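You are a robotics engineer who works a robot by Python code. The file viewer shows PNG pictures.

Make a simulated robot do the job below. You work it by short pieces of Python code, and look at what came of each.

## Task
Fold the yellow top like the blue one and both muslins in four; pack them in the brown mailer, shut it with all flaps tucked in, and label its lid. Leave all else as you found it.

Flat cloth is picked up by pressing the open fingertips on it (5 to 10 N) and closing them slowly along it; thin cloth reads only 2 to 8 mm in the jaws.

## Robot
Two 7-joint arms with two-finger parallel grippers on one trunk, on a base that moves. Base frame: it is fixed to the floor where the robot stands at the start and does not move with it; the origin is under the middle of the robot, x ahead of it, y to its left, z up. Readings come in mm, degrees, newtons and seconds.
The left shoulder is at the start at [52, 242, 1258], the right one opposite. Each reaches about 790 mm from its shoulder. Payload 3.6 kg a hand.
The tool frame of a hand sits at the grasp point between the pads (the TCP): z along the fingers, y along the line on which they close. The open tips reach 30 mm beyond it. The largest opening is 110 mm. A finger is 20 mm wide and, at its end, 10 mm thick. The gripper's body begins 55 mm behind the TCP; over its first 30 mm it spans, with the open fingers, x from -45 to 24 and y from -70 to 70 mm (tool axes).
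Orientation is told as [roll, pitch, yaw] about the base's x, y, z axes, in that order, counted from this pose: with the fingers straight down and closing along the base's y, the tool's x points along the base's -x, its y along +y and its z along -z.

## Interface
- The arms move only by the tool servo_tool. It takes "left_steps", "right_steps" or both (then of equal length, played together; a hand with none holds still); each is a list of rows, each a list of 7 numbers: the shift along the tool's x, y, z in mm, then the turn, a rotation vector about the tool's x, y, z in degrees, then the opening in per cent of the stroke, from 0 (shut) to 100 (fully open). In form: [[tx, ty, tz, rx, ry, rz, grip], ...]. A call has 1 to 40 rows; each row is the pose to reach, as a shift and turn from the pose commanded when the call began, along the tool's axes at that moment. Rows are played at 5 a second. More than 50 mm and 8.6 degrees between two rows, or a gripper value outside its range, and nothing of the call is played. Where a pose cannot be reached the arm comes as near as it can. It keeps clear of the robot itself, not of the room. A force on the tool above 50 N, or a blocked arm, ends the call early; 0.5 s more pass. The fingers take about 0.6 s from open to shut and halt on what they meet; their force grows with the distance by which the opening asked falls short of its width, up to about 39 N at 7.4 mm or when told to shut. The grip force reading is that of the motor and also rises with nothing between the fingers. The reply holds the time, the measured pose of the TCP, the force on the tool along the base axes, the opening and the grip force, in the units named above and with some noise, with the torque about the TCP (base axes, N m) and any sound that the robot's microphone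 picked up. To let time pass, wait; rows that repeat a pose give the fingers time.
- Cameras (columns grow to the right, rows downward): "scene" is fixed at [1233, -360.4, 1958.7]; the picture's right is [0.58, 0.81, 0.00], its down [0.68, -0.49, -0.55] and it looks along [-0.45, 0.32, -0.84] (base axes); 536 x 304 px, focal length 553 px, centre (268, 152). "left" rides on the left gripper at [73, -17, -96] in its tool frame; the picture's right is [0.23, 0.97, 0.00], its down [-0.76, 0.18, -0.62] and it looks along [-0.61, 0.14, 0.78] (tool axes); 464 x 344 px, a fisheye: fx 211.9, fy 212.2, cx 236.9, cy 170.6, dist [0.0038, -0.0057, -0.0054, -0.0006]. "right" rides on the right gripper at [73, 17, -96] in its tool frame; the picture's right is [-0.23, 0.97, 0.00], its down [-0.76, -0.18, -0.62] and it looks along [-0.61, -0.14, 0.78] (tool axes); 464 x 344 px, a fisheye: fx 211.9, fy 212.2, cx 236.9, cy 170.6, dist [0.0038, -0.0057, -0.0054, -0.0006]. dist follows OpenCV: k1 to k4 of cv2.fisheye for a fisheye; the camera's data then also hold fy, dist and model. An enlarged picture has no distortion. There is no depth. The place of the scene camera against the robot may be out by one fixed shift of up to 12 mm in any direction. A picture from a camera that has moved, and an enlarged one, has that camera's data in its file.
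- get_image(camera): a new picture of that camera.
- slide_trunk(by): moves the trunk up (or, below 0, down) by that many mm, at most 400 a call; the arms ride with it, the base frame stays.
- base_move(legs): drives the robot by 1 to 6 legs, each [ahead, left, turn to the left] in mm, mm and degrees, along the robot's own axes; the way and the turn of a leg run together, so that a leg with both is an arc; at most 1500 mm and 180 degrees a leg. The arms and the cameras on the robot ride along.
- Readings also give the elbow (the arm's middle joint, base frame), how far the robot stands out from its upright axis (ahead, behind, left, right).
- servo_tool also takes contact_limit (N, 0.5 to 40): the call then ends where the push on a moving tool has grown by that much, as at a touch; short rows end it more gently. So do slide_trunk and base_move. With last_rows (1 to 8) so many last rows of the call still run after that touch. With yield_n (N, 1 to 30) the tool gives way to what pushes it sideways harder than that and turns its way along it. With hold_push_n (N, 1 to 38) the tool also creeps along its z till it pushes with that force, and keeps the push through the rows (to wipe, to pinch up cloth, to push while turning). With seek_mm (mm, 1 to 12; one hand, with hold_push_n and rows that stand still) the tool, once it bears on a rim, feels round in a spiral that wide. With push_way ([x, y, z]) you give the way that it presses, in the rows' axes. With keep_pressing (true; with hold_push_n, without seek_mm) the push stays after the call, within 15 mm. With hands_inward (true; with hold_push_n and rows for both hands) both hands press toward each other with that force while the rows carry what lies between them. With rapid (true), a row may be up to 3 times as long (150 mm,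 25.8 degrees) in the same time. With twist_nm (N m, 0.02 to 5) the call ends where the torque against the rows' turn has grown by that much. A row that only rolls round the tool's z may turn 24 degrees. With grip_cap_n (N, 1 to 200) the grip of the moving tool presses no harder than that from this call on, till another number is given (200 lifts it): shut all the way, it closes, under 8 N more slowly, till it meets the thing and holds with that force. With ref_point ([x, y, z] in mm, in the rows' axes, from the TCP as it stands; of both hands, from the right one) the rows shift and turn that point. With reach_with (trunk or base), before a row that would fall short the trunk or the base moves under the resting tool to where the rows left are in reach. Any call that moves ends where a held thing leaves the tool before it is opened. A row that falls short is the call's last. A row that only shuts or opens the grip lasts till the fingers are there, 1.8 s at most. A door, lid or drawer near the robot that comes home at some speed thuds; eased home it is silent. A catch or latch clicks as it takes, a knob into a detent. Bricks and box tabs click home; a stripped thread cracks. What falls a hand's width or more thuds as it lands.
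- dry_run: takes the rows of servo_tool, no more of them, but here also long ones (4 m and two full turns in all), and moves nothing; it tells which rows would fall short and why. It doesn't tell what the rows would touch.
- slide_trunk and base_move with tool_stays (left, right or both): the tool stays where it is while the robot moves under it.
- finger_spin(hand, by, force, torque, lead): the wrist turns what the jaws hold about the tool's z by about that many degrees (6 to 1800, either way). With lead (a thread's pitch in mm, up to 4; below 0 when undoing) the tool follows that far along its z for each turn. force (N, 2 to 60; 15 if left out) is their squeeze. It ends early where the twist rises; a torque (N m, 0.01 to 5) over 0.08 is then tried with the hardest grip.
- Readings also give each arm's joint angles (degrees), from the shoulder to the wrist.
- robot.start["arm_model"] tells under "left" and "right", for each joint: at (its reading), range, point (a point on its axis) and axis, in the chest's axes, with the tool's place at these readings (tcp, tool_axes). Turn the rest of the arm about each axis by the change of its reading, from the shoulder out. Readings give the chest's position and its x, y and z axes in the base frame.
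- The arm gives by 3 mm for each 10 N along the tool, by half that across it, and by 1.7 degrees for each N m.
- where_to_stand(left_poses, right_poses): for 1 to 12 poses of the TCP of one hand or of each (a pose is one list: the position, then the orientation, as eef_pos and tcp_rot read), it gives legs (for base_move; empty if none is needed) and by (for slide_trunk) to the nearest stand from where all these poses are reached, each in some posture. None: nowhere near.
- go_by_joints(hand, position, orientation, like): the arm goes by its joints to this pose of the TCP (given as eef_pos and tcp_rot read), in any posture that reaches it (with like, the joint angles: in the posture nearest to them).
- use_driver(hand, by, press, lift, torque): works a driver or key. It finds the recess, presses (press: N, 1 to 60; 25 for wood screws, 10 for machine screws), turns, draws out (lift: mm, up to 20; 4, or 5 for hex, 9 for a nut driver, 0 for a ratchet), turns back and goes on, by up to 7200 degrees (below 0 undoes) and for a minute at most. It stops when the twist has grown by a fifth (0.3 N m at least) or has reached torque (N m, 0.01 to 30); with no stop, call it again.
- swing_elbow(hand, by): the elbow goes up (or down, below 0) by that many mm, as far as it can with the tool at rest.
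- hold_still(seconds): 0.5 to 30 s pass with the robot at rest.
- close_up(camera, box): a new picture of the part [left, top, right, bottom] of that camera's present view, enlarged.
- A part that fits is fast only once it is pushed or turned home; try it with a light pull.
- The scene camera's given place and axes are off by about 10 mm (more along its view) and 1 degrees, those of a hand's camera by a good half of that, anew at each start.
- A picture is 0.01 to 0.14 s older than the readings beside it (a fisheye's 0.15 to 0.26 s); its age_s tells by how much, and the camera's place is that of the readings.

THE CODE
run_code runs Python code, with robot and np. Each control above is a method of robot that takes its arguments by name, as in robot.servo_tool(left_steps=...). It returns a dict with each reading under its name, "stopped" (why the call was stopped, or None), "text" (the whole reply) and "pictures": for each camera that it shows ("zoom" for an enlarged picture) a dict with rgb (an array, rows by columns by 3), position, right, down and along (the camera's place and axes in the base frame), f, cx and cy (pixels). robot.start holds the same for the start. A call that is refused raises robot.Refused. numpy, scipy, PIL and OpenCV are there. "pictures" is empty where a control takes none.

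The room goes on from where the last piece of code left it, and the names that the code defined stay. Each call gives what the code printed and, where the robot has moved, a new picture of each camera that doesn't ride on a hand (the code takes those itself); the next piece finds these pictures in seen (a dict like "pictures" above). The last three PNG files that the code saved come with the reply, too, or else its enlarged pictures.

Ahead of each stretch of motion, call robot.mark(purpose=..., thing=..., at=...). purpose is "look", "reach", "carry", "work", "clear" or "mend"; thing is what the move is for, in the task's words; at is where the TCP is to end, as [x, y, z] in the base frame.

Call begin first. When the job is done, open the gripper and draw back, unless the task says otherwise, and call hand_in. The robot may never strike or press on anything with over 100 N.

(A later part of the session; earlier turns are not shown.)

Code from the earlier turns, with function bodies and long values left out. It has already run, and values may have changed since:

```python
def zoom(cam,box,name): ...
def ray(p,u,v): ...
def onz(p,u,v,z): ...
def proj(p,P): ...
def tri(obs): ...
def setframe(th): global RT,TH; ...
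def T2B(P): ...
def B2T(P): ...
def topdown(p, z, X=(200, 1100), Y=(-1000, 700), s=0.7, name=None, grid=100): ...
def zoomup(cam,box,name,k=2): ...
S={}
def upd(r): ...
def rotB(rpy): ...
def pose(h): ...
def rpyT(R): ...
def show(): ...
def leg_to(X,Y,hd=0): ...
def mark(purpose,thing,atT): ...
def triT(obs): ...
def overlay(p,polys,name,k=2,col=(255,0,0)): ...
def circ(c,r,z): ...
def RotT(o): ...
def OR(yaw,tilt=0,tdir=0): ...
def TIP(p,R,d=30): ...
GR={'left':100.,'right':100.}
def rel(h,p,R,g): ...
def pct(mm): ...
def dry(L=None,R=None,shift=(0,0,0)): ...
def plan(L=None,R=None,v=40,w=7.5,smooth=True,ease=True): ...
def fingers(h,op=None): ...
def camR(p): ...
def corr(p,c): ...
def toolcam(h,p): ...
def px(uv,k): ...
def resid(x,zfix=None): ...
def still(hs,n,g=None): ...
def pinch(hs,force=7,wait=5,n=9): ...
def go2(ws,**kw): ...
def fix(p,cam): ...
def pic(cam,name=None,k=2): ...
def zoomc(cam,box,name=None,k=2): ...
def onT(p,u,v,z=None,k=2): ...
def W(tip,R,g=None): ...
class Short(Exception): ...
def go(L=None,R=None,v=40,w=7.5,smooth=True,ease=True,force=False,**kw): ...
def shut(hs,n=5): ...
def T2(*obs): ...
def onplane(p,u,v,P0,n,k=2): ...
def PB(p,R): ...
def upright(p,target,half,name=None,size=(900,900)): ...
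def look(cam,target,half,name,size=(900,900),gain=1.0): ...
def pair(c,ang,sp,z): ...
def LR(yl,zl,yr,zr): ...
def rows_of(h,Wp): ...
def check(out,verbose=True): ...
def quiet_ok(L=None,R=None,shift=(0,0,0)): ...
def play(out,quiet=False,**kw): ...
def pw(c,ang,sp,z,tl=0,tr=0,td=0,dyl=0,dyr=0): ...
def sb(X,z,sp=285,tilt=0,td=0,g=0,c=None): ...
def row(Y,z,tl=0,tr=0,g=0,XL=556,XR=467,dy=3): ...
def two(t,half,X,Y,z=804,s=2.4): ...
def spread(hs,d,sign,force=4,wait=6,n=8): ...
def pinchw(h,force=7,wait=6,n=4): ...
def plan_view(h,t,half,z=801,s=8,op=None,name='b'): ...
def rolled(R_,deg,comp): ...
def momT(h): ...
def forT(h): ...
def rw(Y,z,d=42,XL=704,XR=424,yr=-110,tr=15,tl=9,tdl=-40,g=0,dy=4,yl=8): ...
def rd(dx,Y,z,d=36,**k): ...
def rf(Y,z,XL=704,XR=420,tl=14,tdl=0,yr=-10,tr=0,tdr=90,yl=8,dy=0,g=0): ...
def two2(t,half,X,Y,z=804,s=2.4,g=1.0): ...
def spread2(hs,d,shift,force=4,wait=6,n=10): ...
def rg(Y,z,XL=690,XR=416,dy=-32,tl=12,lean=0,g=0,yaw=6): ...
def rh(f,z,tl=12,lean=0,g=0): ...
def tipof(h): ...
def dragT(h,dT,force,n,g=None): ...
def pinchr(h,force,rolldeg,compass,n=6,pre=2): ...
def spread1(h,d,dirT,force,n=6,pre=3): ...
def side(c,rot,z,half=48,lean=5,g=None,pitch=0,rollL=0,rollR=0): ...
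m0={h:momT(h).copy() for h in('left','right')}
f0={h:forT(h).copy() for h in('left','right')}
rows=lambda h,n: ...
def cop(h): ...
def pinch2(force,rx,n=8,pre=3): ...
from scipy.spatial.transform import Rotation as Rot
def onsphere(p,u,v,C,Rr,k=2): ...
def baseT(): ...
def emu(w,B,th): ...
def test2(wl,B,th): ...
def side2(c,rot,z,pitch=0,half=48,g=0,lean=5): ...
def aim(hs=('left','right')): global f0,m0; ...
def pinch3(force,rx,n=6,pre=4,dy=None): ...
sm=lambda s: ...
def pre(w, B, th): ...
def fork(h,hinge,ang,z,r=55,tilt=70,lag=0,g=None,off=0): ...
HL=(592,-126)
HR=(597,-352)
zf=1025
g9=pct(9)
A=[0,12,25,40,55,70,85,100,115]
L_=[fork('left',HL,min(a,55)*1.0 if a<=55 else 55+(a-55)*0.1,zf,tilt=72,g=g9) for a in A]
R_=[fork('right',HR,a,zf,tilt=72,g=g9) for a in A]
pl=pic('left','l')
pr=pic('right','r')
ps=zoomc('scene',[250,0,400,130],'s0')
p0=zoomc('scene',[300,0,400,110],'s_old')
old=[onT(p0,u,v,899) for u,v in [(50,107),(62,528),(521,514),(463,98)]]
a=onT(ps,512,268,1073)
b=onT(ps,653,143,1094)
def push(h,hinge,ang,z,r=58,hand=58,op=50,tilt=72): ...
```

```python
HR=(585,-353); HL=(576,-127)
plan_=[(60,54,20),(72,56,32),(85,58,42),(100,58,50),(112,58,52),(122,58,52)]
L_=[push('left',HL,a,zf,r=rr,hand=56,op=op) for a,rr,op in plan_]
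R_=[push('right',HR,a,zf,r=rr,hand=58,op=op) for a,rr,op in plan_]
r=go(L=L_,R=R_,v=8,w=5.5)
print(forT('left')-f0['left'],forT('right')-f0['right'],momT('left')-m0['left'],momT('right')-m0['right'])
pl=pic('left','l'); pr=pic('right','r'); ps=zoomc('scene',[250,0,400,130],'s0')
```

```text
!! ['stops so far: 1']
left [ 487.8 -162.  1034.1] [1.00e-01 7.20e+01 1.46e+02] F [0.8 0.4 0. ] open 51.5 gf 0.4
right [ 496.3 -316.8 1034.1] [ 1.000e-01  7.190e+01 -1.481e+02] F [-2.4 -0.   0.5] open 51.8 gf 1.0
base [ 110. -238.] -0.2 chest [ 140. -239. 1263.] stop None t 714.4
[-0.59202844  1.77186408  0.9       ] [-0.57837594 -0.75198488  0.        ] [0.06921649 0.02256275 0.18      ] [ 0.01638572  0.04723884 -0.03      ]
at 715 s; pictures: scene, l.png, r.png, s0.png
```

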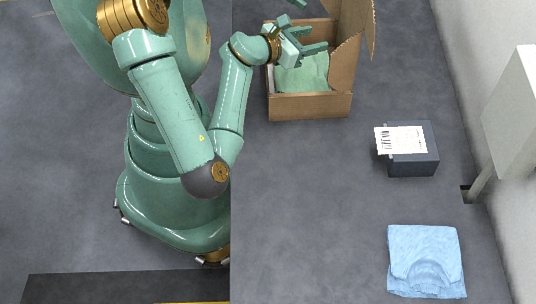

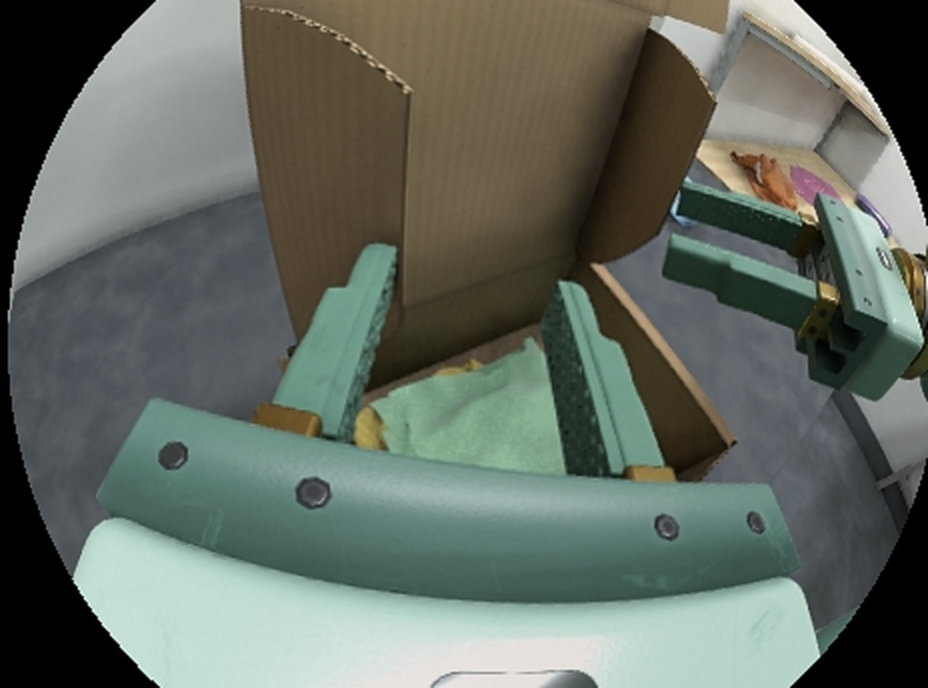

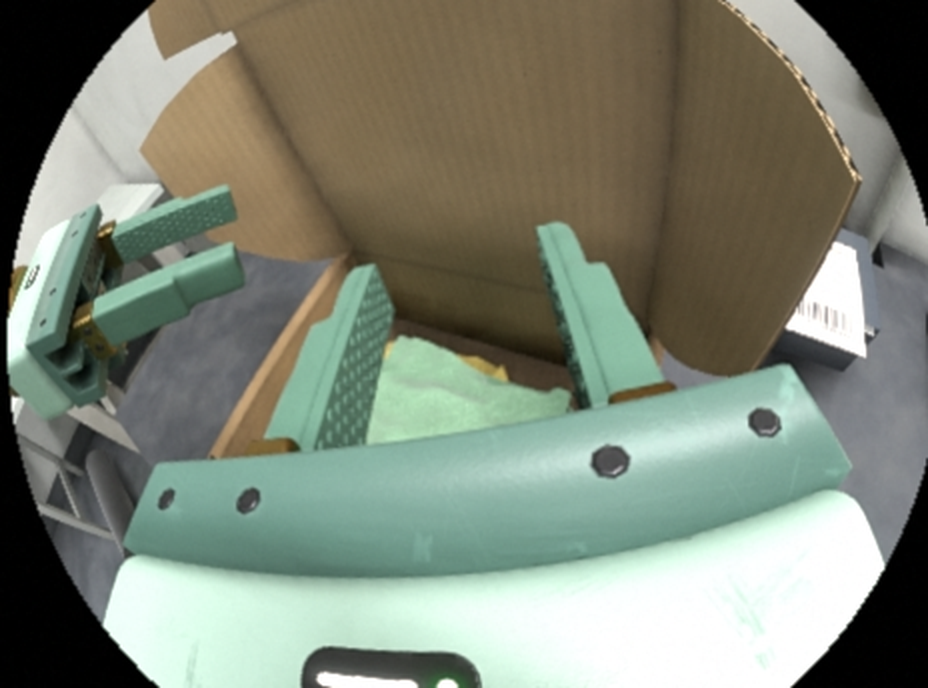

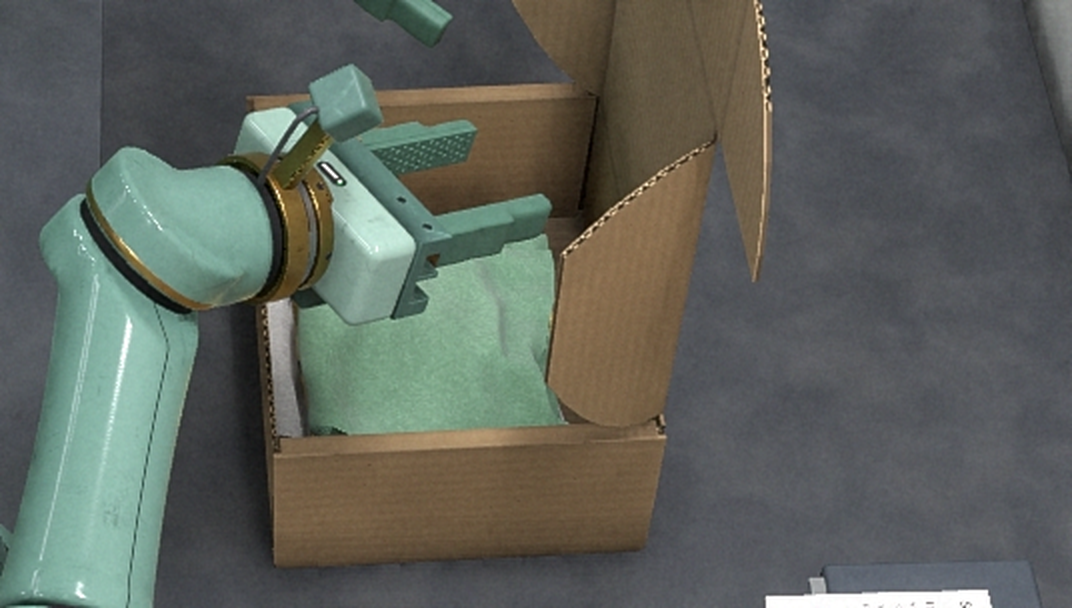

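```python
a=onT(ps,563,256,1073); b=onT(ps,714,141,1094); print(a,b,np.hypot(*(a-b)[:2]),np.degrees(np.arctan2(-(a-b)[0],-(a-b)[1])))
print(np.round([onT(ps,u,v,899) for u,v in [(249,98),(273,453),(665,434),(596,84)]]))
print('R flap corner',T2((pl,716,98,2),(pr,857,180,2)), 'L flap corner',T2((pl,410,92,2),(pr,141,149,2)))
print('L hinge top',T2((pl,243,8,2),(pr,236,50,2)),'R hinge top', onT(pl,650,29,1091))
print(onT(pl,410,92,1069),onT(pl,243,8,1090),onT(pr,857,180,1073))
```

```text
[ 535.9 -400.8 1073. ] [ 607.5 -350.5 1094. ] 87.5022856844323 54.911423013227626
[[ 394. -113.  899.]
 [ 403. -373.  899.]
 [ 608. -365.  899.]
 [ 594. -106.  899.]]
R flap corner (array([ 584.8, -420.8, 1056.3]), array([7.2, 7.2])) L flap corner (array([ 509.9, -147.8, 1091.8]), array([2.9, 2.9]))
L hinge top (array([ 595.5, -124. , 1095. ]), array([0.5, 0.5])) R hinge top [ 617.2 -349.9 1091. ]
[ 560.1 -171.9 1069. ] [ 615.1 -125.2 1090. ] [ 540.5 -403.8 1073. ]
at 715 s; pictures: none, as the robot has not moved
```

```python
print('cam L',B2T(pl['position']),'cam R',B2T(pr['position']))
print(onT(pr,141,149,1074),onT(pr,236,50,1094))
zl=look('left',[570,-130,1040],110,'lz',gain=1.3); zr=look('right',[560,-120,1030],110,'rz',gain=1.3)
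print(tipof('left'))
```

```text
cam L [ 444.86290694 -114.9395798  1128.91615235] cam R [ 451.52356118 -365.93007102 1122.90707431]
[ 534.4  -49.2 1074. ] [ 603.3 -111.1 1094. ]
[ 511.42395356 -178.0245683  1024.82950429]
at 715 s; pictures: lz.png, rz.png
```

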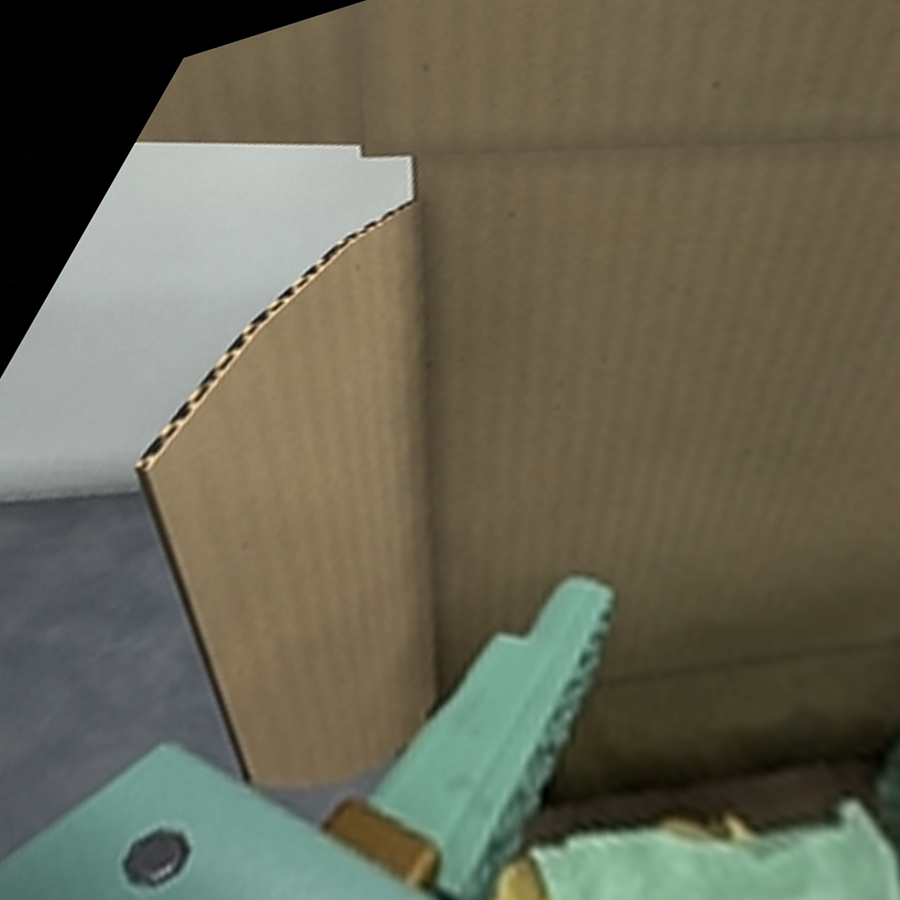

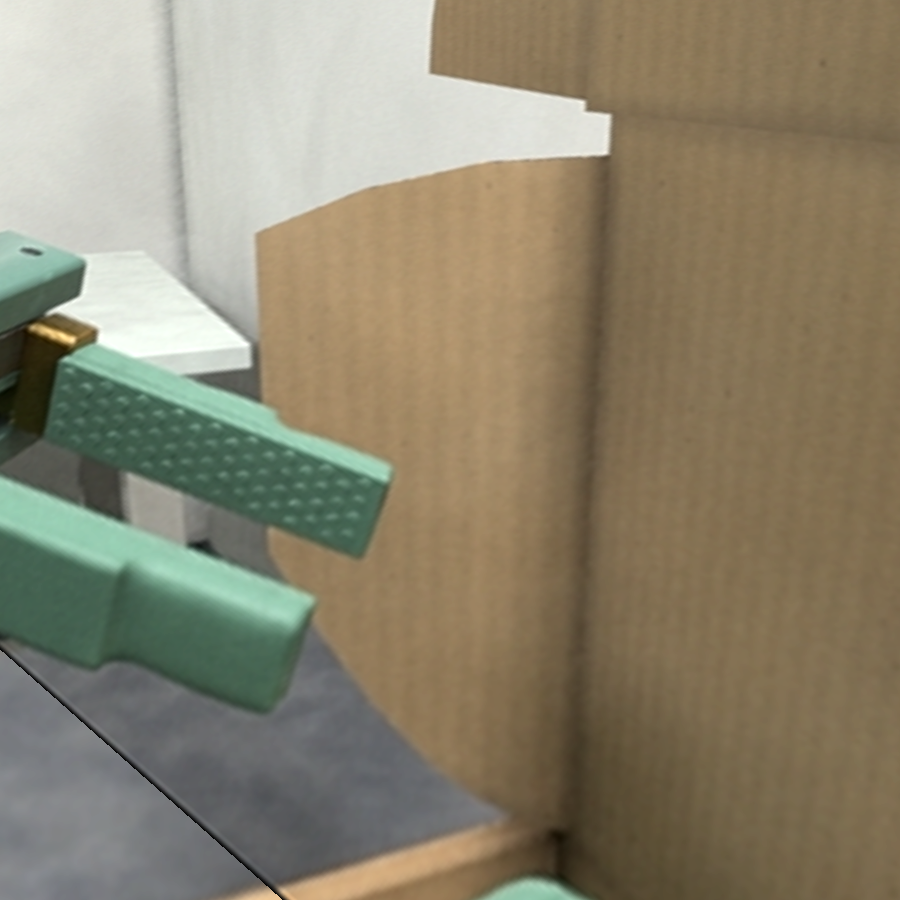

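```python
a=onT(zl,143,467,1070,1); b=onT(zl,412,200,1091,1); print(a,b)
print(onplane(zl,412,200,[596,0,0],[1,0,0],1), T2((zl,143,467,1),(zr,257,234,1)),T2((zl,412,200,1),(zr,609,155,1)))
def rigid(w,piv,axis,deg):
    q=Rot.from_rotvec(np.radians(deg)*np.array(axis,float)); piv=np.array(piv,float)
    return (piv+q.apply(np.array(w[0])-piv),q.as_matrix()@w[1])+tuple(w[2:])
HL=(596,-127); HR=(608,-352)
def seqX(h,tilt,zt=1050,phis=(15,30,45)):
    Hh=HL if h=='left' else HR; zp=894 if h=='left' else 898
    out=[fork(h,Hh,a,zt,r=60,tilt=tilt) for a in (52,75,97)]
    out+=[rigid(out[2],[Hh[0]-2,0,zp],[0,-1,0],ph) for ph in phis]
    return out
for Bx in (110,60,10,-30):
    for tilt in (45,55):
        res=[]
        for h,Hh in (('left',HL),('right',HR)):
            s0=[fork(h,Hh,60,1075,r=140,tilt=tilt+8)]+seqX(h,tilt)
            s0=[emu(w,(Bx,-238),0) for w in s0]
            q=quiet_ok(s0,None) if h=='left' else quiet_ok(None,s0)
            res.append(q if q=='ok' else q[q.find('(row'):].replace('(1 is at the shoulder)',''))
        print(Bx,tilt,res)
```

```text
[ 529.   -76.8 1070. ] [ 601.6 -124.7 1091. ]
[ 596.  -124.4 1092.4] (array([ 523.6,  -80. , 1077. ]), array([2.6, 2.6])) (array([ 597.8, -124.6, 1095.7]), array([3.6, 3.6]))
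110 45 ['(row 1: joint 4 at its end ; short by 18.0 mm and 1.0 degrees of 23', '(row 1: joint 4 at its end ; short by 9.0 mm and 1.0 degrees of 23']
110 55 ['(row 1: joint 4 at its end ; short by 17.0 mm and 1.0 degrees of 23', '(row 1: joint 4 at its end ; short by 8.0 mm and 0.0 degrees of 23']
60 45 ['(row 1: joint 4 at its end ; short by 13.0 mm and 1.0 degrees of 22', '(row 2: joint 4 at its end ; short by 45.0 mm and 4.0 degrees of 23']
60 55 ['(row 1: joint 4 at its end ; short by 10.0 mm and 0.0 degrees of 22', '(row 2: joint 4 at its end ; short by 40.0 mm and 2.0 degrees of 23']
10 45 ['(row 1: joint 4 at its end ; short by 8.0 mm and 1.0 degrees of 22', '(row 2: joint 4 at its end ; short by 33.0 mm and 3.0 degrees of 22']
10 55 ['(row 1: joint 4 at its end ; short by 5.0 mm and 0.0 degrees of 22', '(row 2: joint 4 at its end ; short by 23.0 mm and 1.0 degrees of 22']
-30 45 ['(row 2: joint 4 at its end ; short by 36.0 mm and 3.0 degrees of 22', 'ok']
-30 55 ['ok', 'ok']
at 715 s; pictures: scene
```

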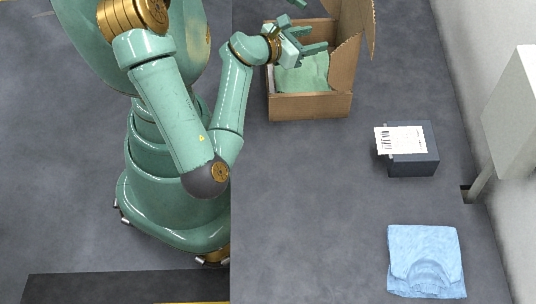

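```python
def short(q): return q if q=='ok' else q[q.find('(row'):].replace('(1 is at the shoulder)','')[:95]
for Bx in (0,-30,-60,-90):
    for tilt in (48,56):
        res=[]
        for h,Hh in (('left',HL),('right',HR)):
            s=1 if h=='left' else -1
            p_,R_=pose(h)
            s0=[emu(w,(Bx,-238),0) for w in [fork(h,Hh,55,1080,r=115,tilt=tilt+4)]+seqX(h,tilt,phis=(15,30,45,55))]
            s0=[(p_+[25,s*40,0],R_,None)]+s0
            q=quiet_ok(s0,None) if h=='left' else quiet_ok(None,s0)
            res.append(short(q))
        print(Bx,tilt,res)
print(S['left_joint angles'],S['right_joint angles'])
```

```text
0 48 ['ok', 'ok']
0 56 ['ok', 'ok']
-30 48 ['ok', 'ok']
-30 56 ['ok', 'ok']
-60 48 ['ok', 'ok']
-60 56 ['ok', 'ok']
-90 48 ['ok', 'ok']
-90 56 ['ok', 'ok']
[26.3, 47.4, -63.0, 141.9, 1.9, -61.8, -105.8] [32.5, 47.0, -68.6, 140.5, 1.3, -65.5, -99.7]
at 715 s; pictures: scene
```

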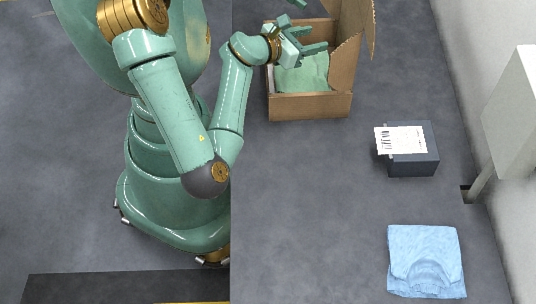

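```python
mark('mend','brown mailer dust flaps',[520,-70,1075])
r=robot.base_move(legs=[leg_to(-50,-238,0)]); upd(r); print(r['stopped'],baseT())
tilt=52; g=pct(30)
L_=[W([420,-70,1060],OR(146,62,-34),g),fork('left',HL,55,1085,r=112,tilt=tilt+2,g=g)]
R_=[W([432,-408,1060],OR(-146,62,34),g),fork('right',HR,55,1085,r=112,tilt=tilt+2,g=g)]
r=go(L=L_,R=R_,v=[30,24])
zl=look('left',[560,-100,1060],70,'lz',gain=1.3); zr=look('right',[570,-380,1060],70,'rz',gain=1.3)
ps=zoomc('scene',[250,0,400,130],'s0')
```

```text
None (array([ -54.36651323, -240.03902233]), -0.3999999999999986)
!! ['stops so far: 1']
left [ 485.2  -48.9 1102.1] [ -0.2  53.9 144.9] F [ 0.4 -0.8  0.2] open 30.5 gf 0.1
right [ 497.5 -430.4 1102.7] [  -0.3   54.1 -145.3] F [-2.1  0.8  0.2] open 31.6 gf 0.1
base [ -54. -240.] -0.4 chest [ -20. -239. 1263.] stop None t 719.2
at 719 s; pictures: scene, lz.png, rz.png, s0.png
```

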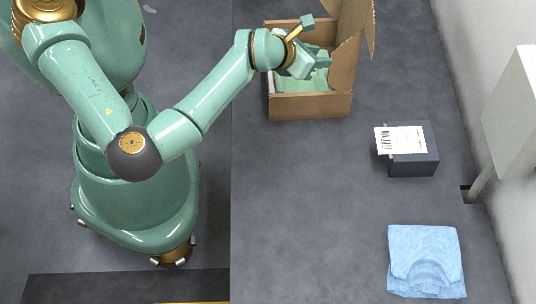

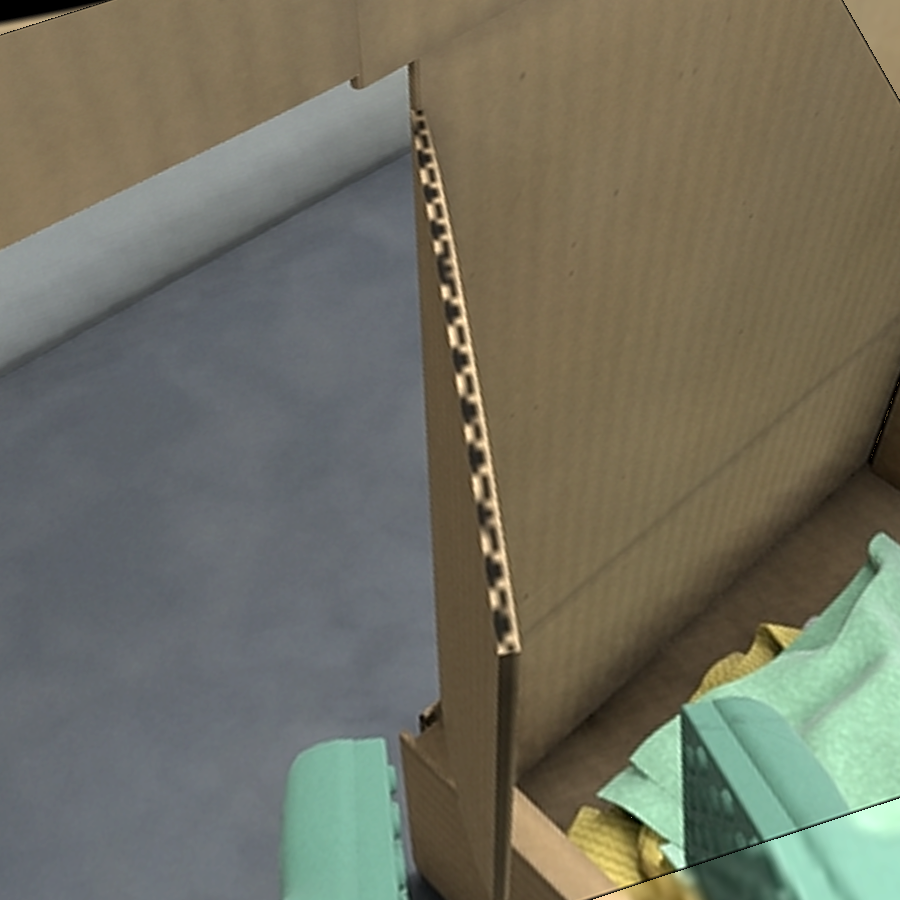

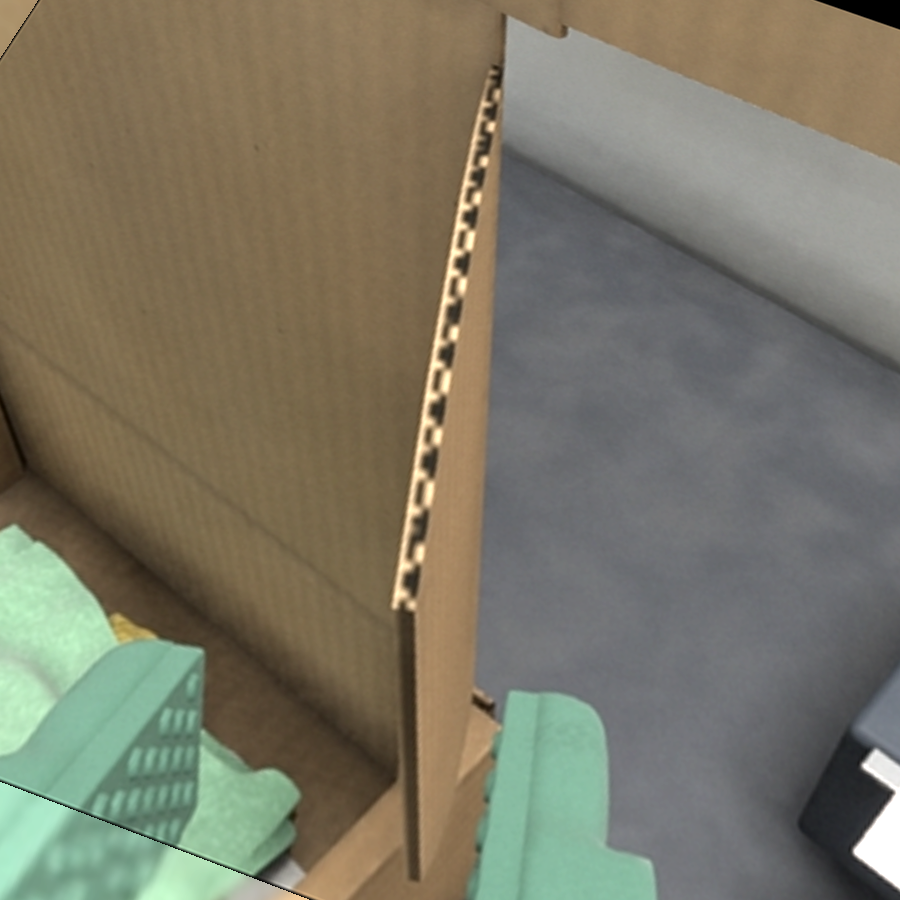

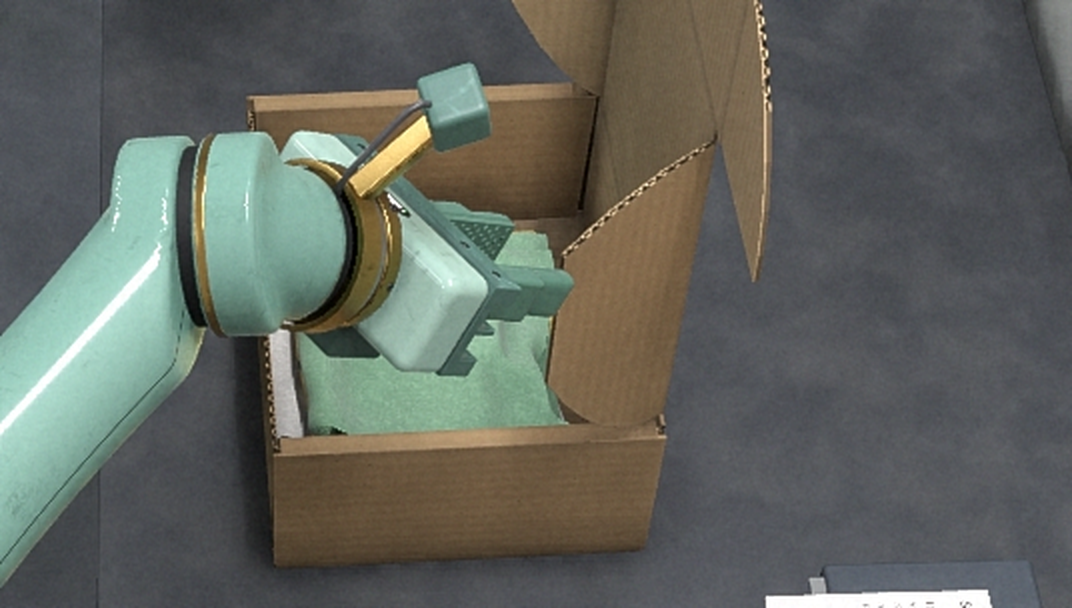

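```python
for nm,z_,c_,h_,zc,zh in (('L',zl,(509,652),(419,112),1070,1091),('R',zr,(405,604),(496,68),1074,1095)):
    for dz in (-3,0,3):
        a=onT(z_,*c_,zc+dz,1); b=onT(z_,*h_,zh+dz,1); d=a-b
        print(nm,dz,a.round(1),b.round(1),np.hypot(*d[:2]).round(1),np.degrees(np.arctan2(-d[0],abs(d[1]))).round(1))
print('L back corner',onT(zl,402,736,895,1),'R back corner',onT(zr,499,727,899,1), 'R lower corner',onplane(zr,415,878,onT(zr,405,604,1074,1),[np.sin(np.radians(55)),np.cos(np.radians(55)),0],1))
```

```text
L -3 [ 525.3  -79.5 1067. ] [ 599. -128. 1088.] 88.2 56.7
L 0 [ 524.1  -78.3 1070. ] [ 595.8 -125.3 1091. ] 85.7 56.8
L 3 [ 523.  -77. 1073.] [ 592.7 -122.7 1094. ] 83.3 56.7
R -3 [ 540.2 -400.1 1071. ] [ 615.2 -347.6 1092. ] 91.5 55.0
R 0 [ 538.9 -401.5 1074. ] [ 611.7 -350.7 1095. ] 88.8 55.1
R 3 [ 537.6 -402.9 1077. ] [ 608.2 -353.7 1098. ] 86.1 55.1
L back corner [ 592.1 -110.9  895. ] R back corner [ 605.3 -365.1  899. ] R lower corner [ 538.5 -400.9  981.2]
at 719 s; pictures: none, as the robot has not moved
```

```python
HL=(597.2,-126.2); HR=(609.4,-352.6); zL,zR=1046,1050
r=go(L=[fork('left',HL,56.8,zL+14,r=78,tilt=tilt,g=g),fork('left',HL,56.8,zL,r=60,tilt=tilt,g=g)],R=[fork('right',HR,55.1,zR+14,r=78,tilt=tilt,g=g),fork('right',HR,55.1,zR,r=60,tilt=tilt,g=g)],v=[16,10])
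aim()
mark('work','brown mailer dust flaps',[515,-136,1064])
st=[[0,0,0,0,0,0,pct(14)],[0,0,0,0,0,0,0]]
r=robot.servo_tool(left_steps=st,right_steps=st,grip_cap_n=18); GR['left']=GR['right']=0.; upd(r); show()
def dF(): 
    for h in('left','right'): print(h,'dF',(forT(h)-f0[h]).round(1),'dM',(momT(h)-m0[h]).round(2))
dF()
HL2=np.array([598,-126.2]); HR2=np.array([603,-352.6])
L_=[];R_=[]
for s in (0.25,0.5,0.75,1):
    L_.append(fork('left',np.array(HL)*(1-s)+HL2*s,56.8+(97-56.8)*s,zL,r=60,tilt=tilt,g=0))
    R_.append(fork('right',np.array(HR)*(1-s)+HR2*s,55.1+(97-55.1)*s,zR,r=60,tilt=tilt,g=0))
r=go(L=L_,R=R_,v=9,w=4.5); dF()
pl=pic('left','l'); pr=pic('right','r'); ps=zoomc('scene',[250,0,400,130],'s0')
```

```text
!! ['stops so far: 1']
left [ 527.8  -80.8 1064.6] [1.000e-01 5.230e+01 1.468e+02] F [ 0.5 -0.6  0. ] open 30.5 gf 0.1
right [ 540.8 -400.8 1067.8] [   0.3   51.9 -144.8] F [-1.8  0.9  0.1] open 31.6 gf 0.2
base [ -54. -240.] -0.4 chest [ -20. -239. 1263.] stop None t 721.0
left [ 528.1  -80.8 1064.7] [  0.6  52.1 147.2] F [ 0.5 -0.4  0.1] open 2.5 gf 20.5
right [ 541.3 -400.9 1067.7] [  -0.3   51.7 -145.3] F [-1.2  1.  -0.1] open 2.5 gf 20.3
base [ -54. -240.] -0.4 chest [ -19. -239. 1263.] stop None t 723.6
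left dF [-0.   0.2  0.1] dM [-0.15  0.21 -0.01]
right dF [ 0.6  0.2 -0.2] dM [ 0.04 -0.07 -0.09]
!! ['stops so far: 1']
left [ 515.1 -135.9 1064. ] [   0.    52.  -172.7] F [0.1 0.8 0.6] open 2.5 gf 20.2
right [ 519.9 -342.1 1068. ] [-1.000e-01  5.230e+01  1.727e+02] F [-0.9 -0.6 -0.1] open 2.5 gf 20.5
base [ -54. -240.] -0.4 chest [ -19. -238. 1263.] stop None t 726.2
left dF [-0.5  1.4  0.6] dM [-0.22 -0.06  0.05]
right dF [ 0.9 -1.5 -0.2] dM [0.13 0.33 0.05]
at 726 s; pictures: scene, l.png, r.png, s0.png
```

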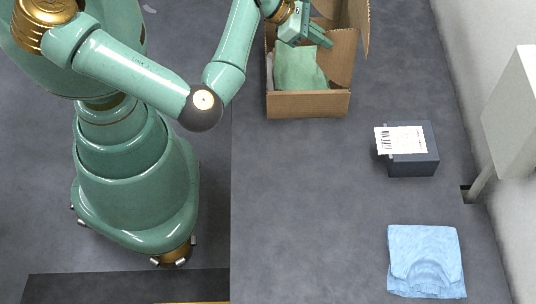

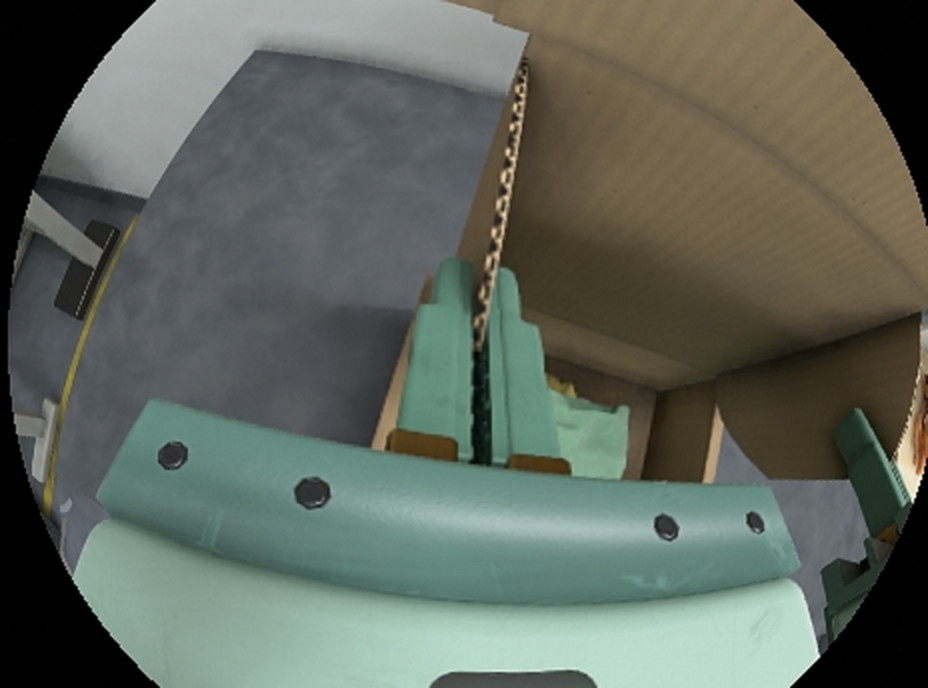

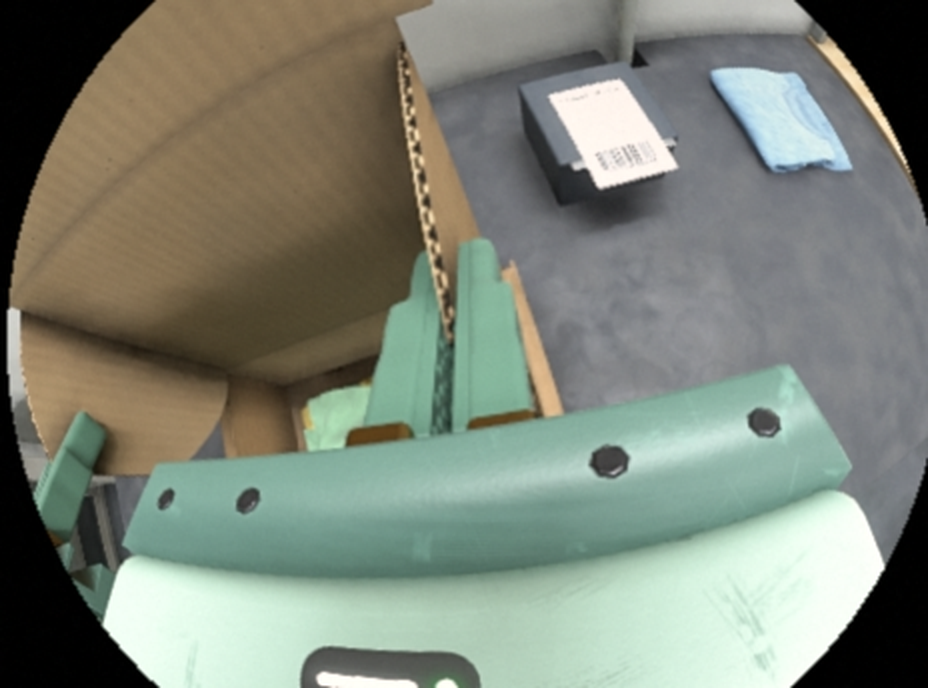

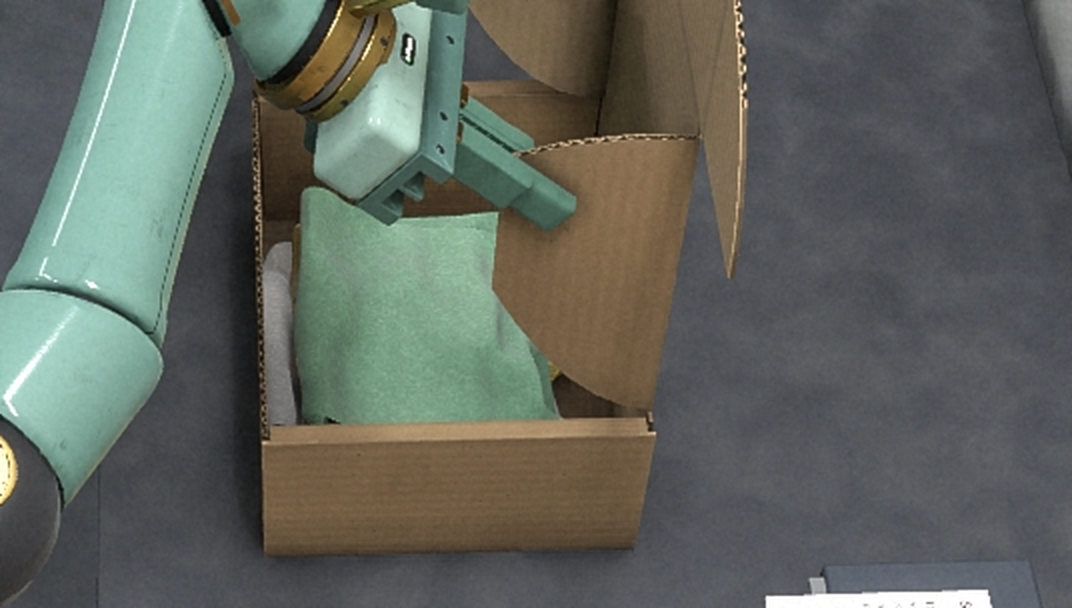

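```python
mark('work','brown mailer lid',[420,-136,945])
gL,gR=L_[-1],R_[-1]
def lidw(ph): return (rigid(gL,[596.5,0,896],[0,-1,0],ph),rigid(gR,[601.5,0,900],[0,-1,0],ph))
aim()
r=go2([lidw(p_) for p_ in (8,16,24,32)],v=12,w=4.5); dF()
pl=pic('left','l'); pr=pic('right','r'); ps=zoomc('scene',[250,0,400,130],'s0')
```

```text
!! ['stops so far: 1']
left [ 436.9 -135.1  995.6] [  32.4   82.8 -142.2] F [1.  3.1 1.2] open 2.5 gf 20.6
right [ 442.5 -343.5 1001.1] [-32.7  83.  141.5] F [-0.5 -1.6  2. ] open 2.5 gf 20.5
base [ -54. -240.] -0.4 chest [ -20. -238. 1263.] stop None t 728.8
left dF [0.9 2.3 0.6] dM [-0.05  0.16  0.15]
right dF [ 0.4 -0.9  2.1] dM [ 0.05  0.01 -0.23]
at 729 s; pictures: scene, l.png, r.png, s0.png
```

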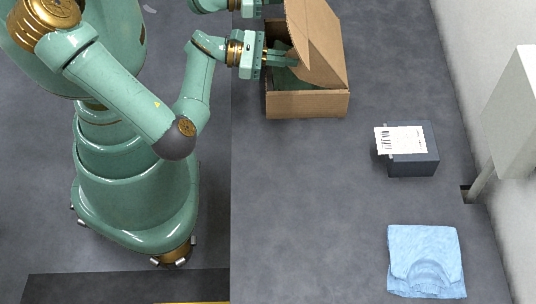

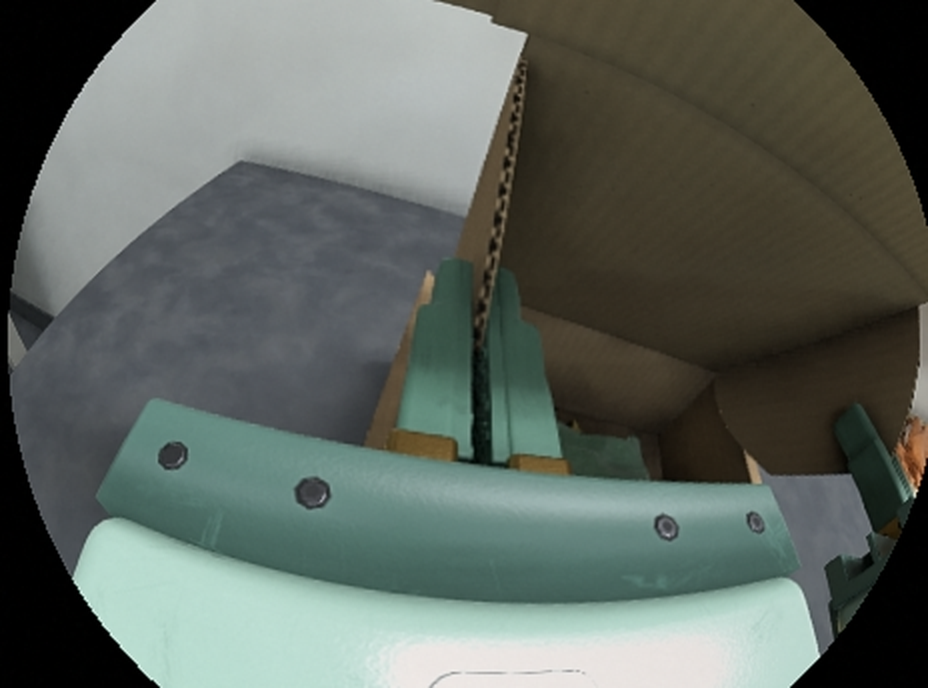

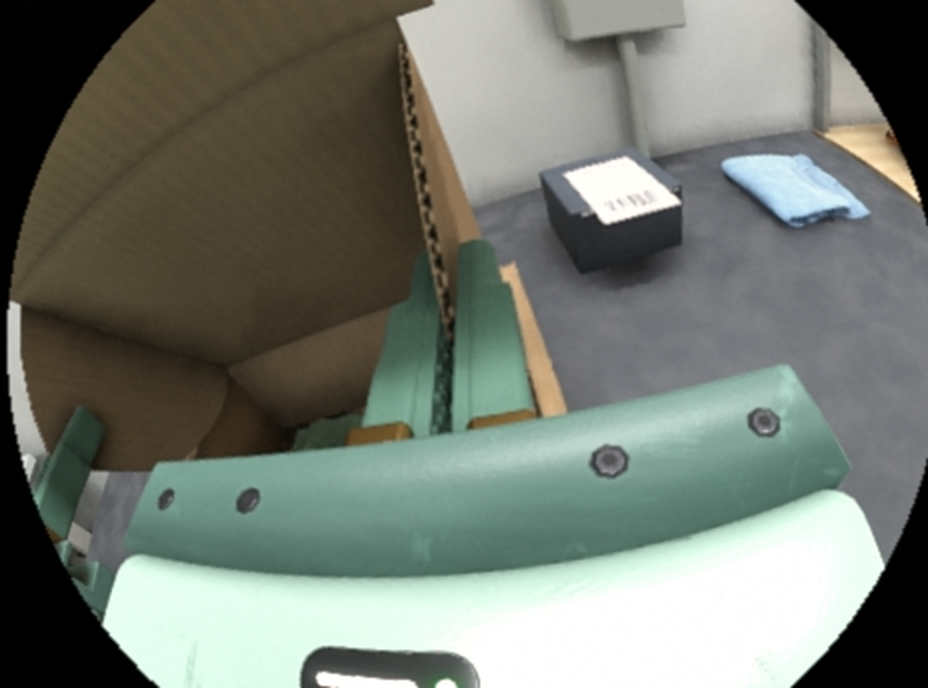

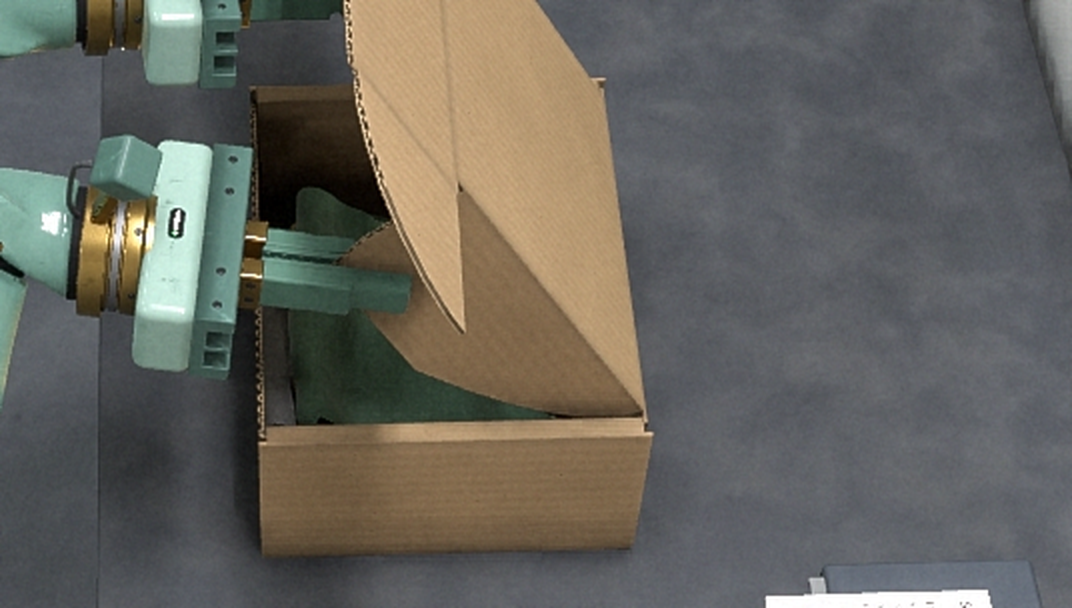

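```python
r=go2([lidw(p_) for p_ in (40,47,54)],v=11,w=4); dF()
pl=pic('left','l'); pr=pic('right','r'); ps=zoomc('scene',[230,0,380,130],'s0')
```

```text
!! ['stops so far: 1']
left [ 412.4 -135.9  929.2] [159.2  73.  -15.5] F [1.4 5.3 0.6] open 2.5 gf 21.3
right [ 417.9 -343.1  934.4] [-160.    73.    15.2] F [-0.6 -4.8  4.3] open 2.5 gf 20.1
base [ -54. -240.] -0.4 chest [ -20. -238. 1263.] stop None t 730.9
left dF [1.3 4.5 0. ] dM [-0.29 -0.07  0.3 ]
right dF [ 0.3 -4.2  4.4] dM [ 0.25 -0.21 -0.3 ]
at 731 s; pictures: scene, l.png, r.png, s0.png
```

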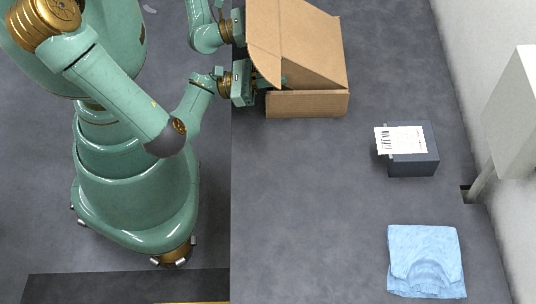

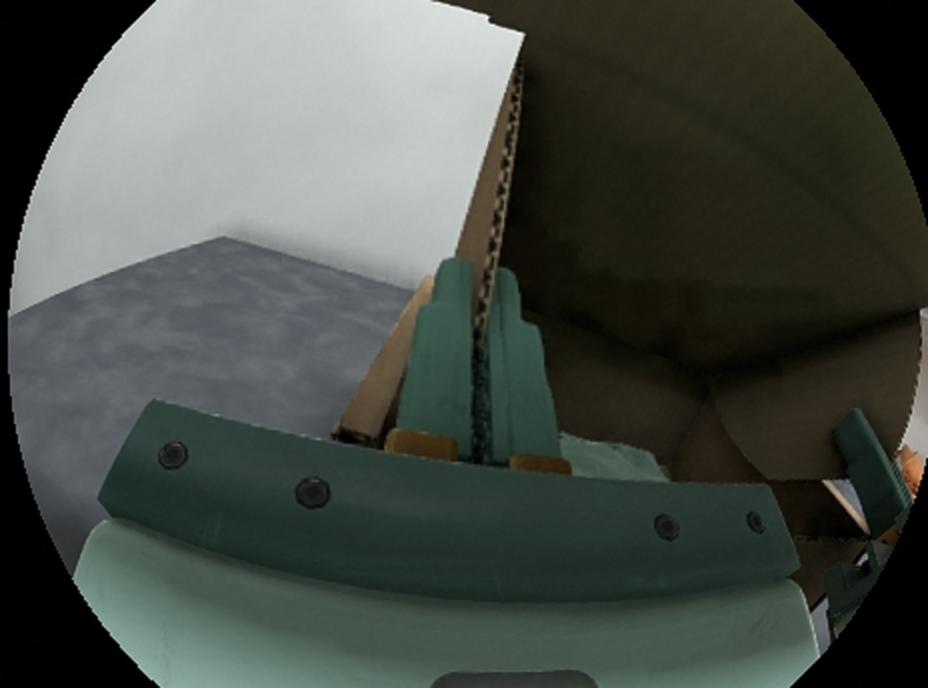

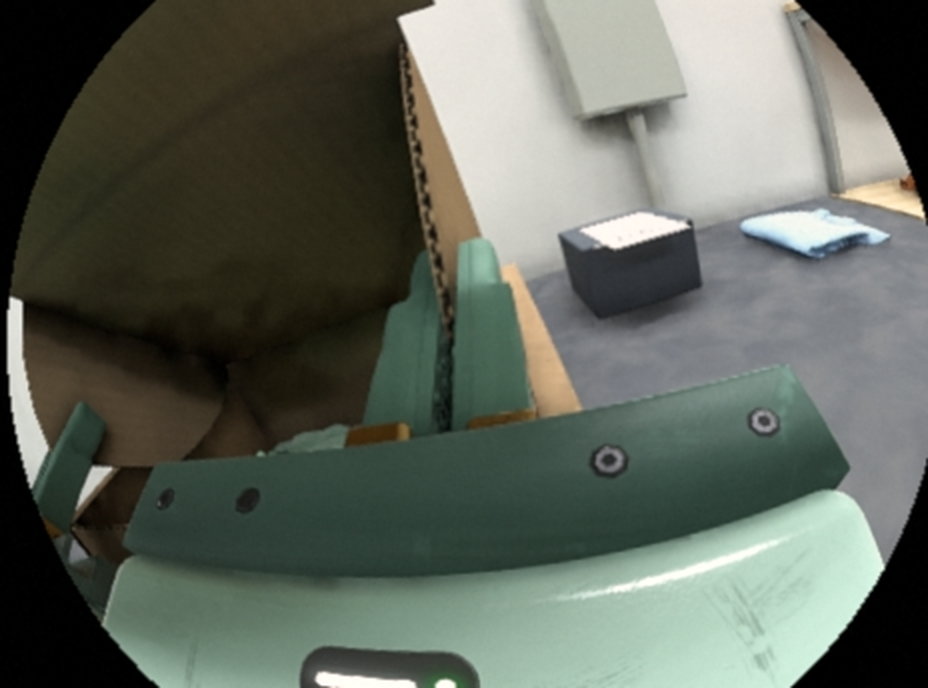

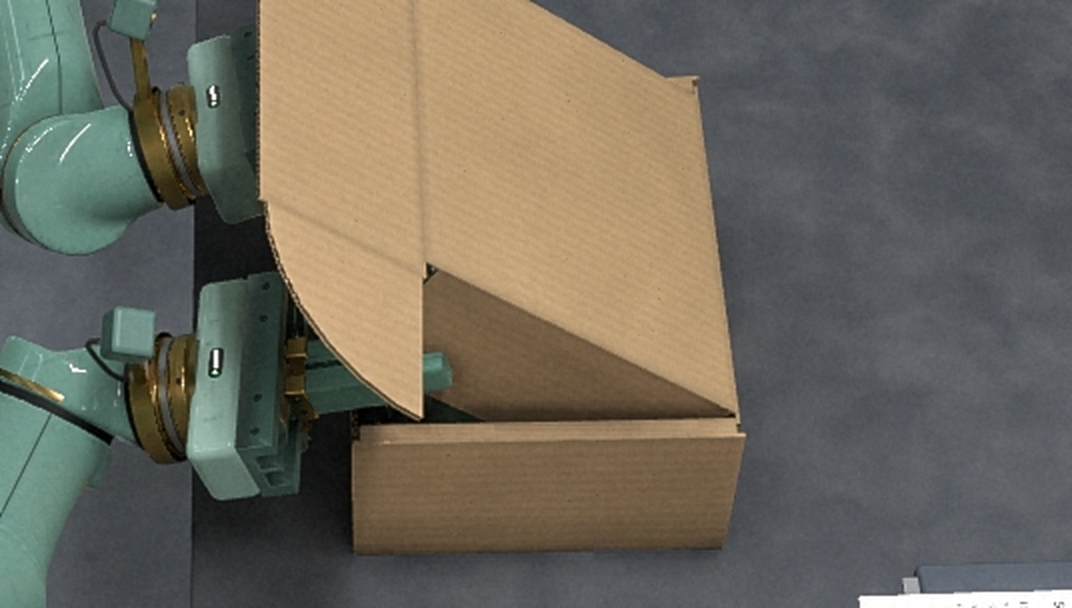

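```python
ph=np.radians(54-1); nrm=[np.cos(ph),0,np.sin(ph)]; P0=[599,0,900]
def sb_(p): d=np.array(p)-P0; return np.array([-d[0]*np.sin(ph)+d[2]*np.cos(ph),p[1]]).round(1)
for nm,uv in dict(hingeR=(737,416),F_R=(430,262),flapcorner=(424,272),earcorner=(422,418),tip=(262,202),earhinge_tip=(268,203),arc1=(290,290),arc2=(345,365)).items():
    q=onplane(ps,*uv,P0,nrm,2); print(nm,q.round(0),sb_(q))
print(np.round([onT(ps,u,v,899) for u,v in [(355,440),(745,434),(698,77)]]))
zr=look('right',[400,-400,1040],90,'rz',gain=1.5); zl=look('left',[400,-80,1040],90,'lz',gain=1.5)
```

```text
hingeR [ 597. -354.  902.] [   2.5 -354.4]
F_R [ 435. -357. 1024.] [ 205.9 -356.8]
flapcorner [ 431. -365. 1026.] [ 209.9 -365.4]
earcorner [ 428. -458. 1029.] [ 214.4 -457.6]
tip [ 356. -373. 1083.] [ 304.3 -373.2]
earhinge_tip [ 359. -372. 1081.] [ 300.9 -371.9]
arc1 [ 369. -419. 1074.] [ 288.5 -418.7]
arc2 [ 393. -448. 1055.] [ 258.1 -447.8]
[[ 397. -364.  899.]
 [ 600. -364.  899.]
 [ 599. -101.  899.]]
at 731 s; pictures: rz.png, lz.png
```

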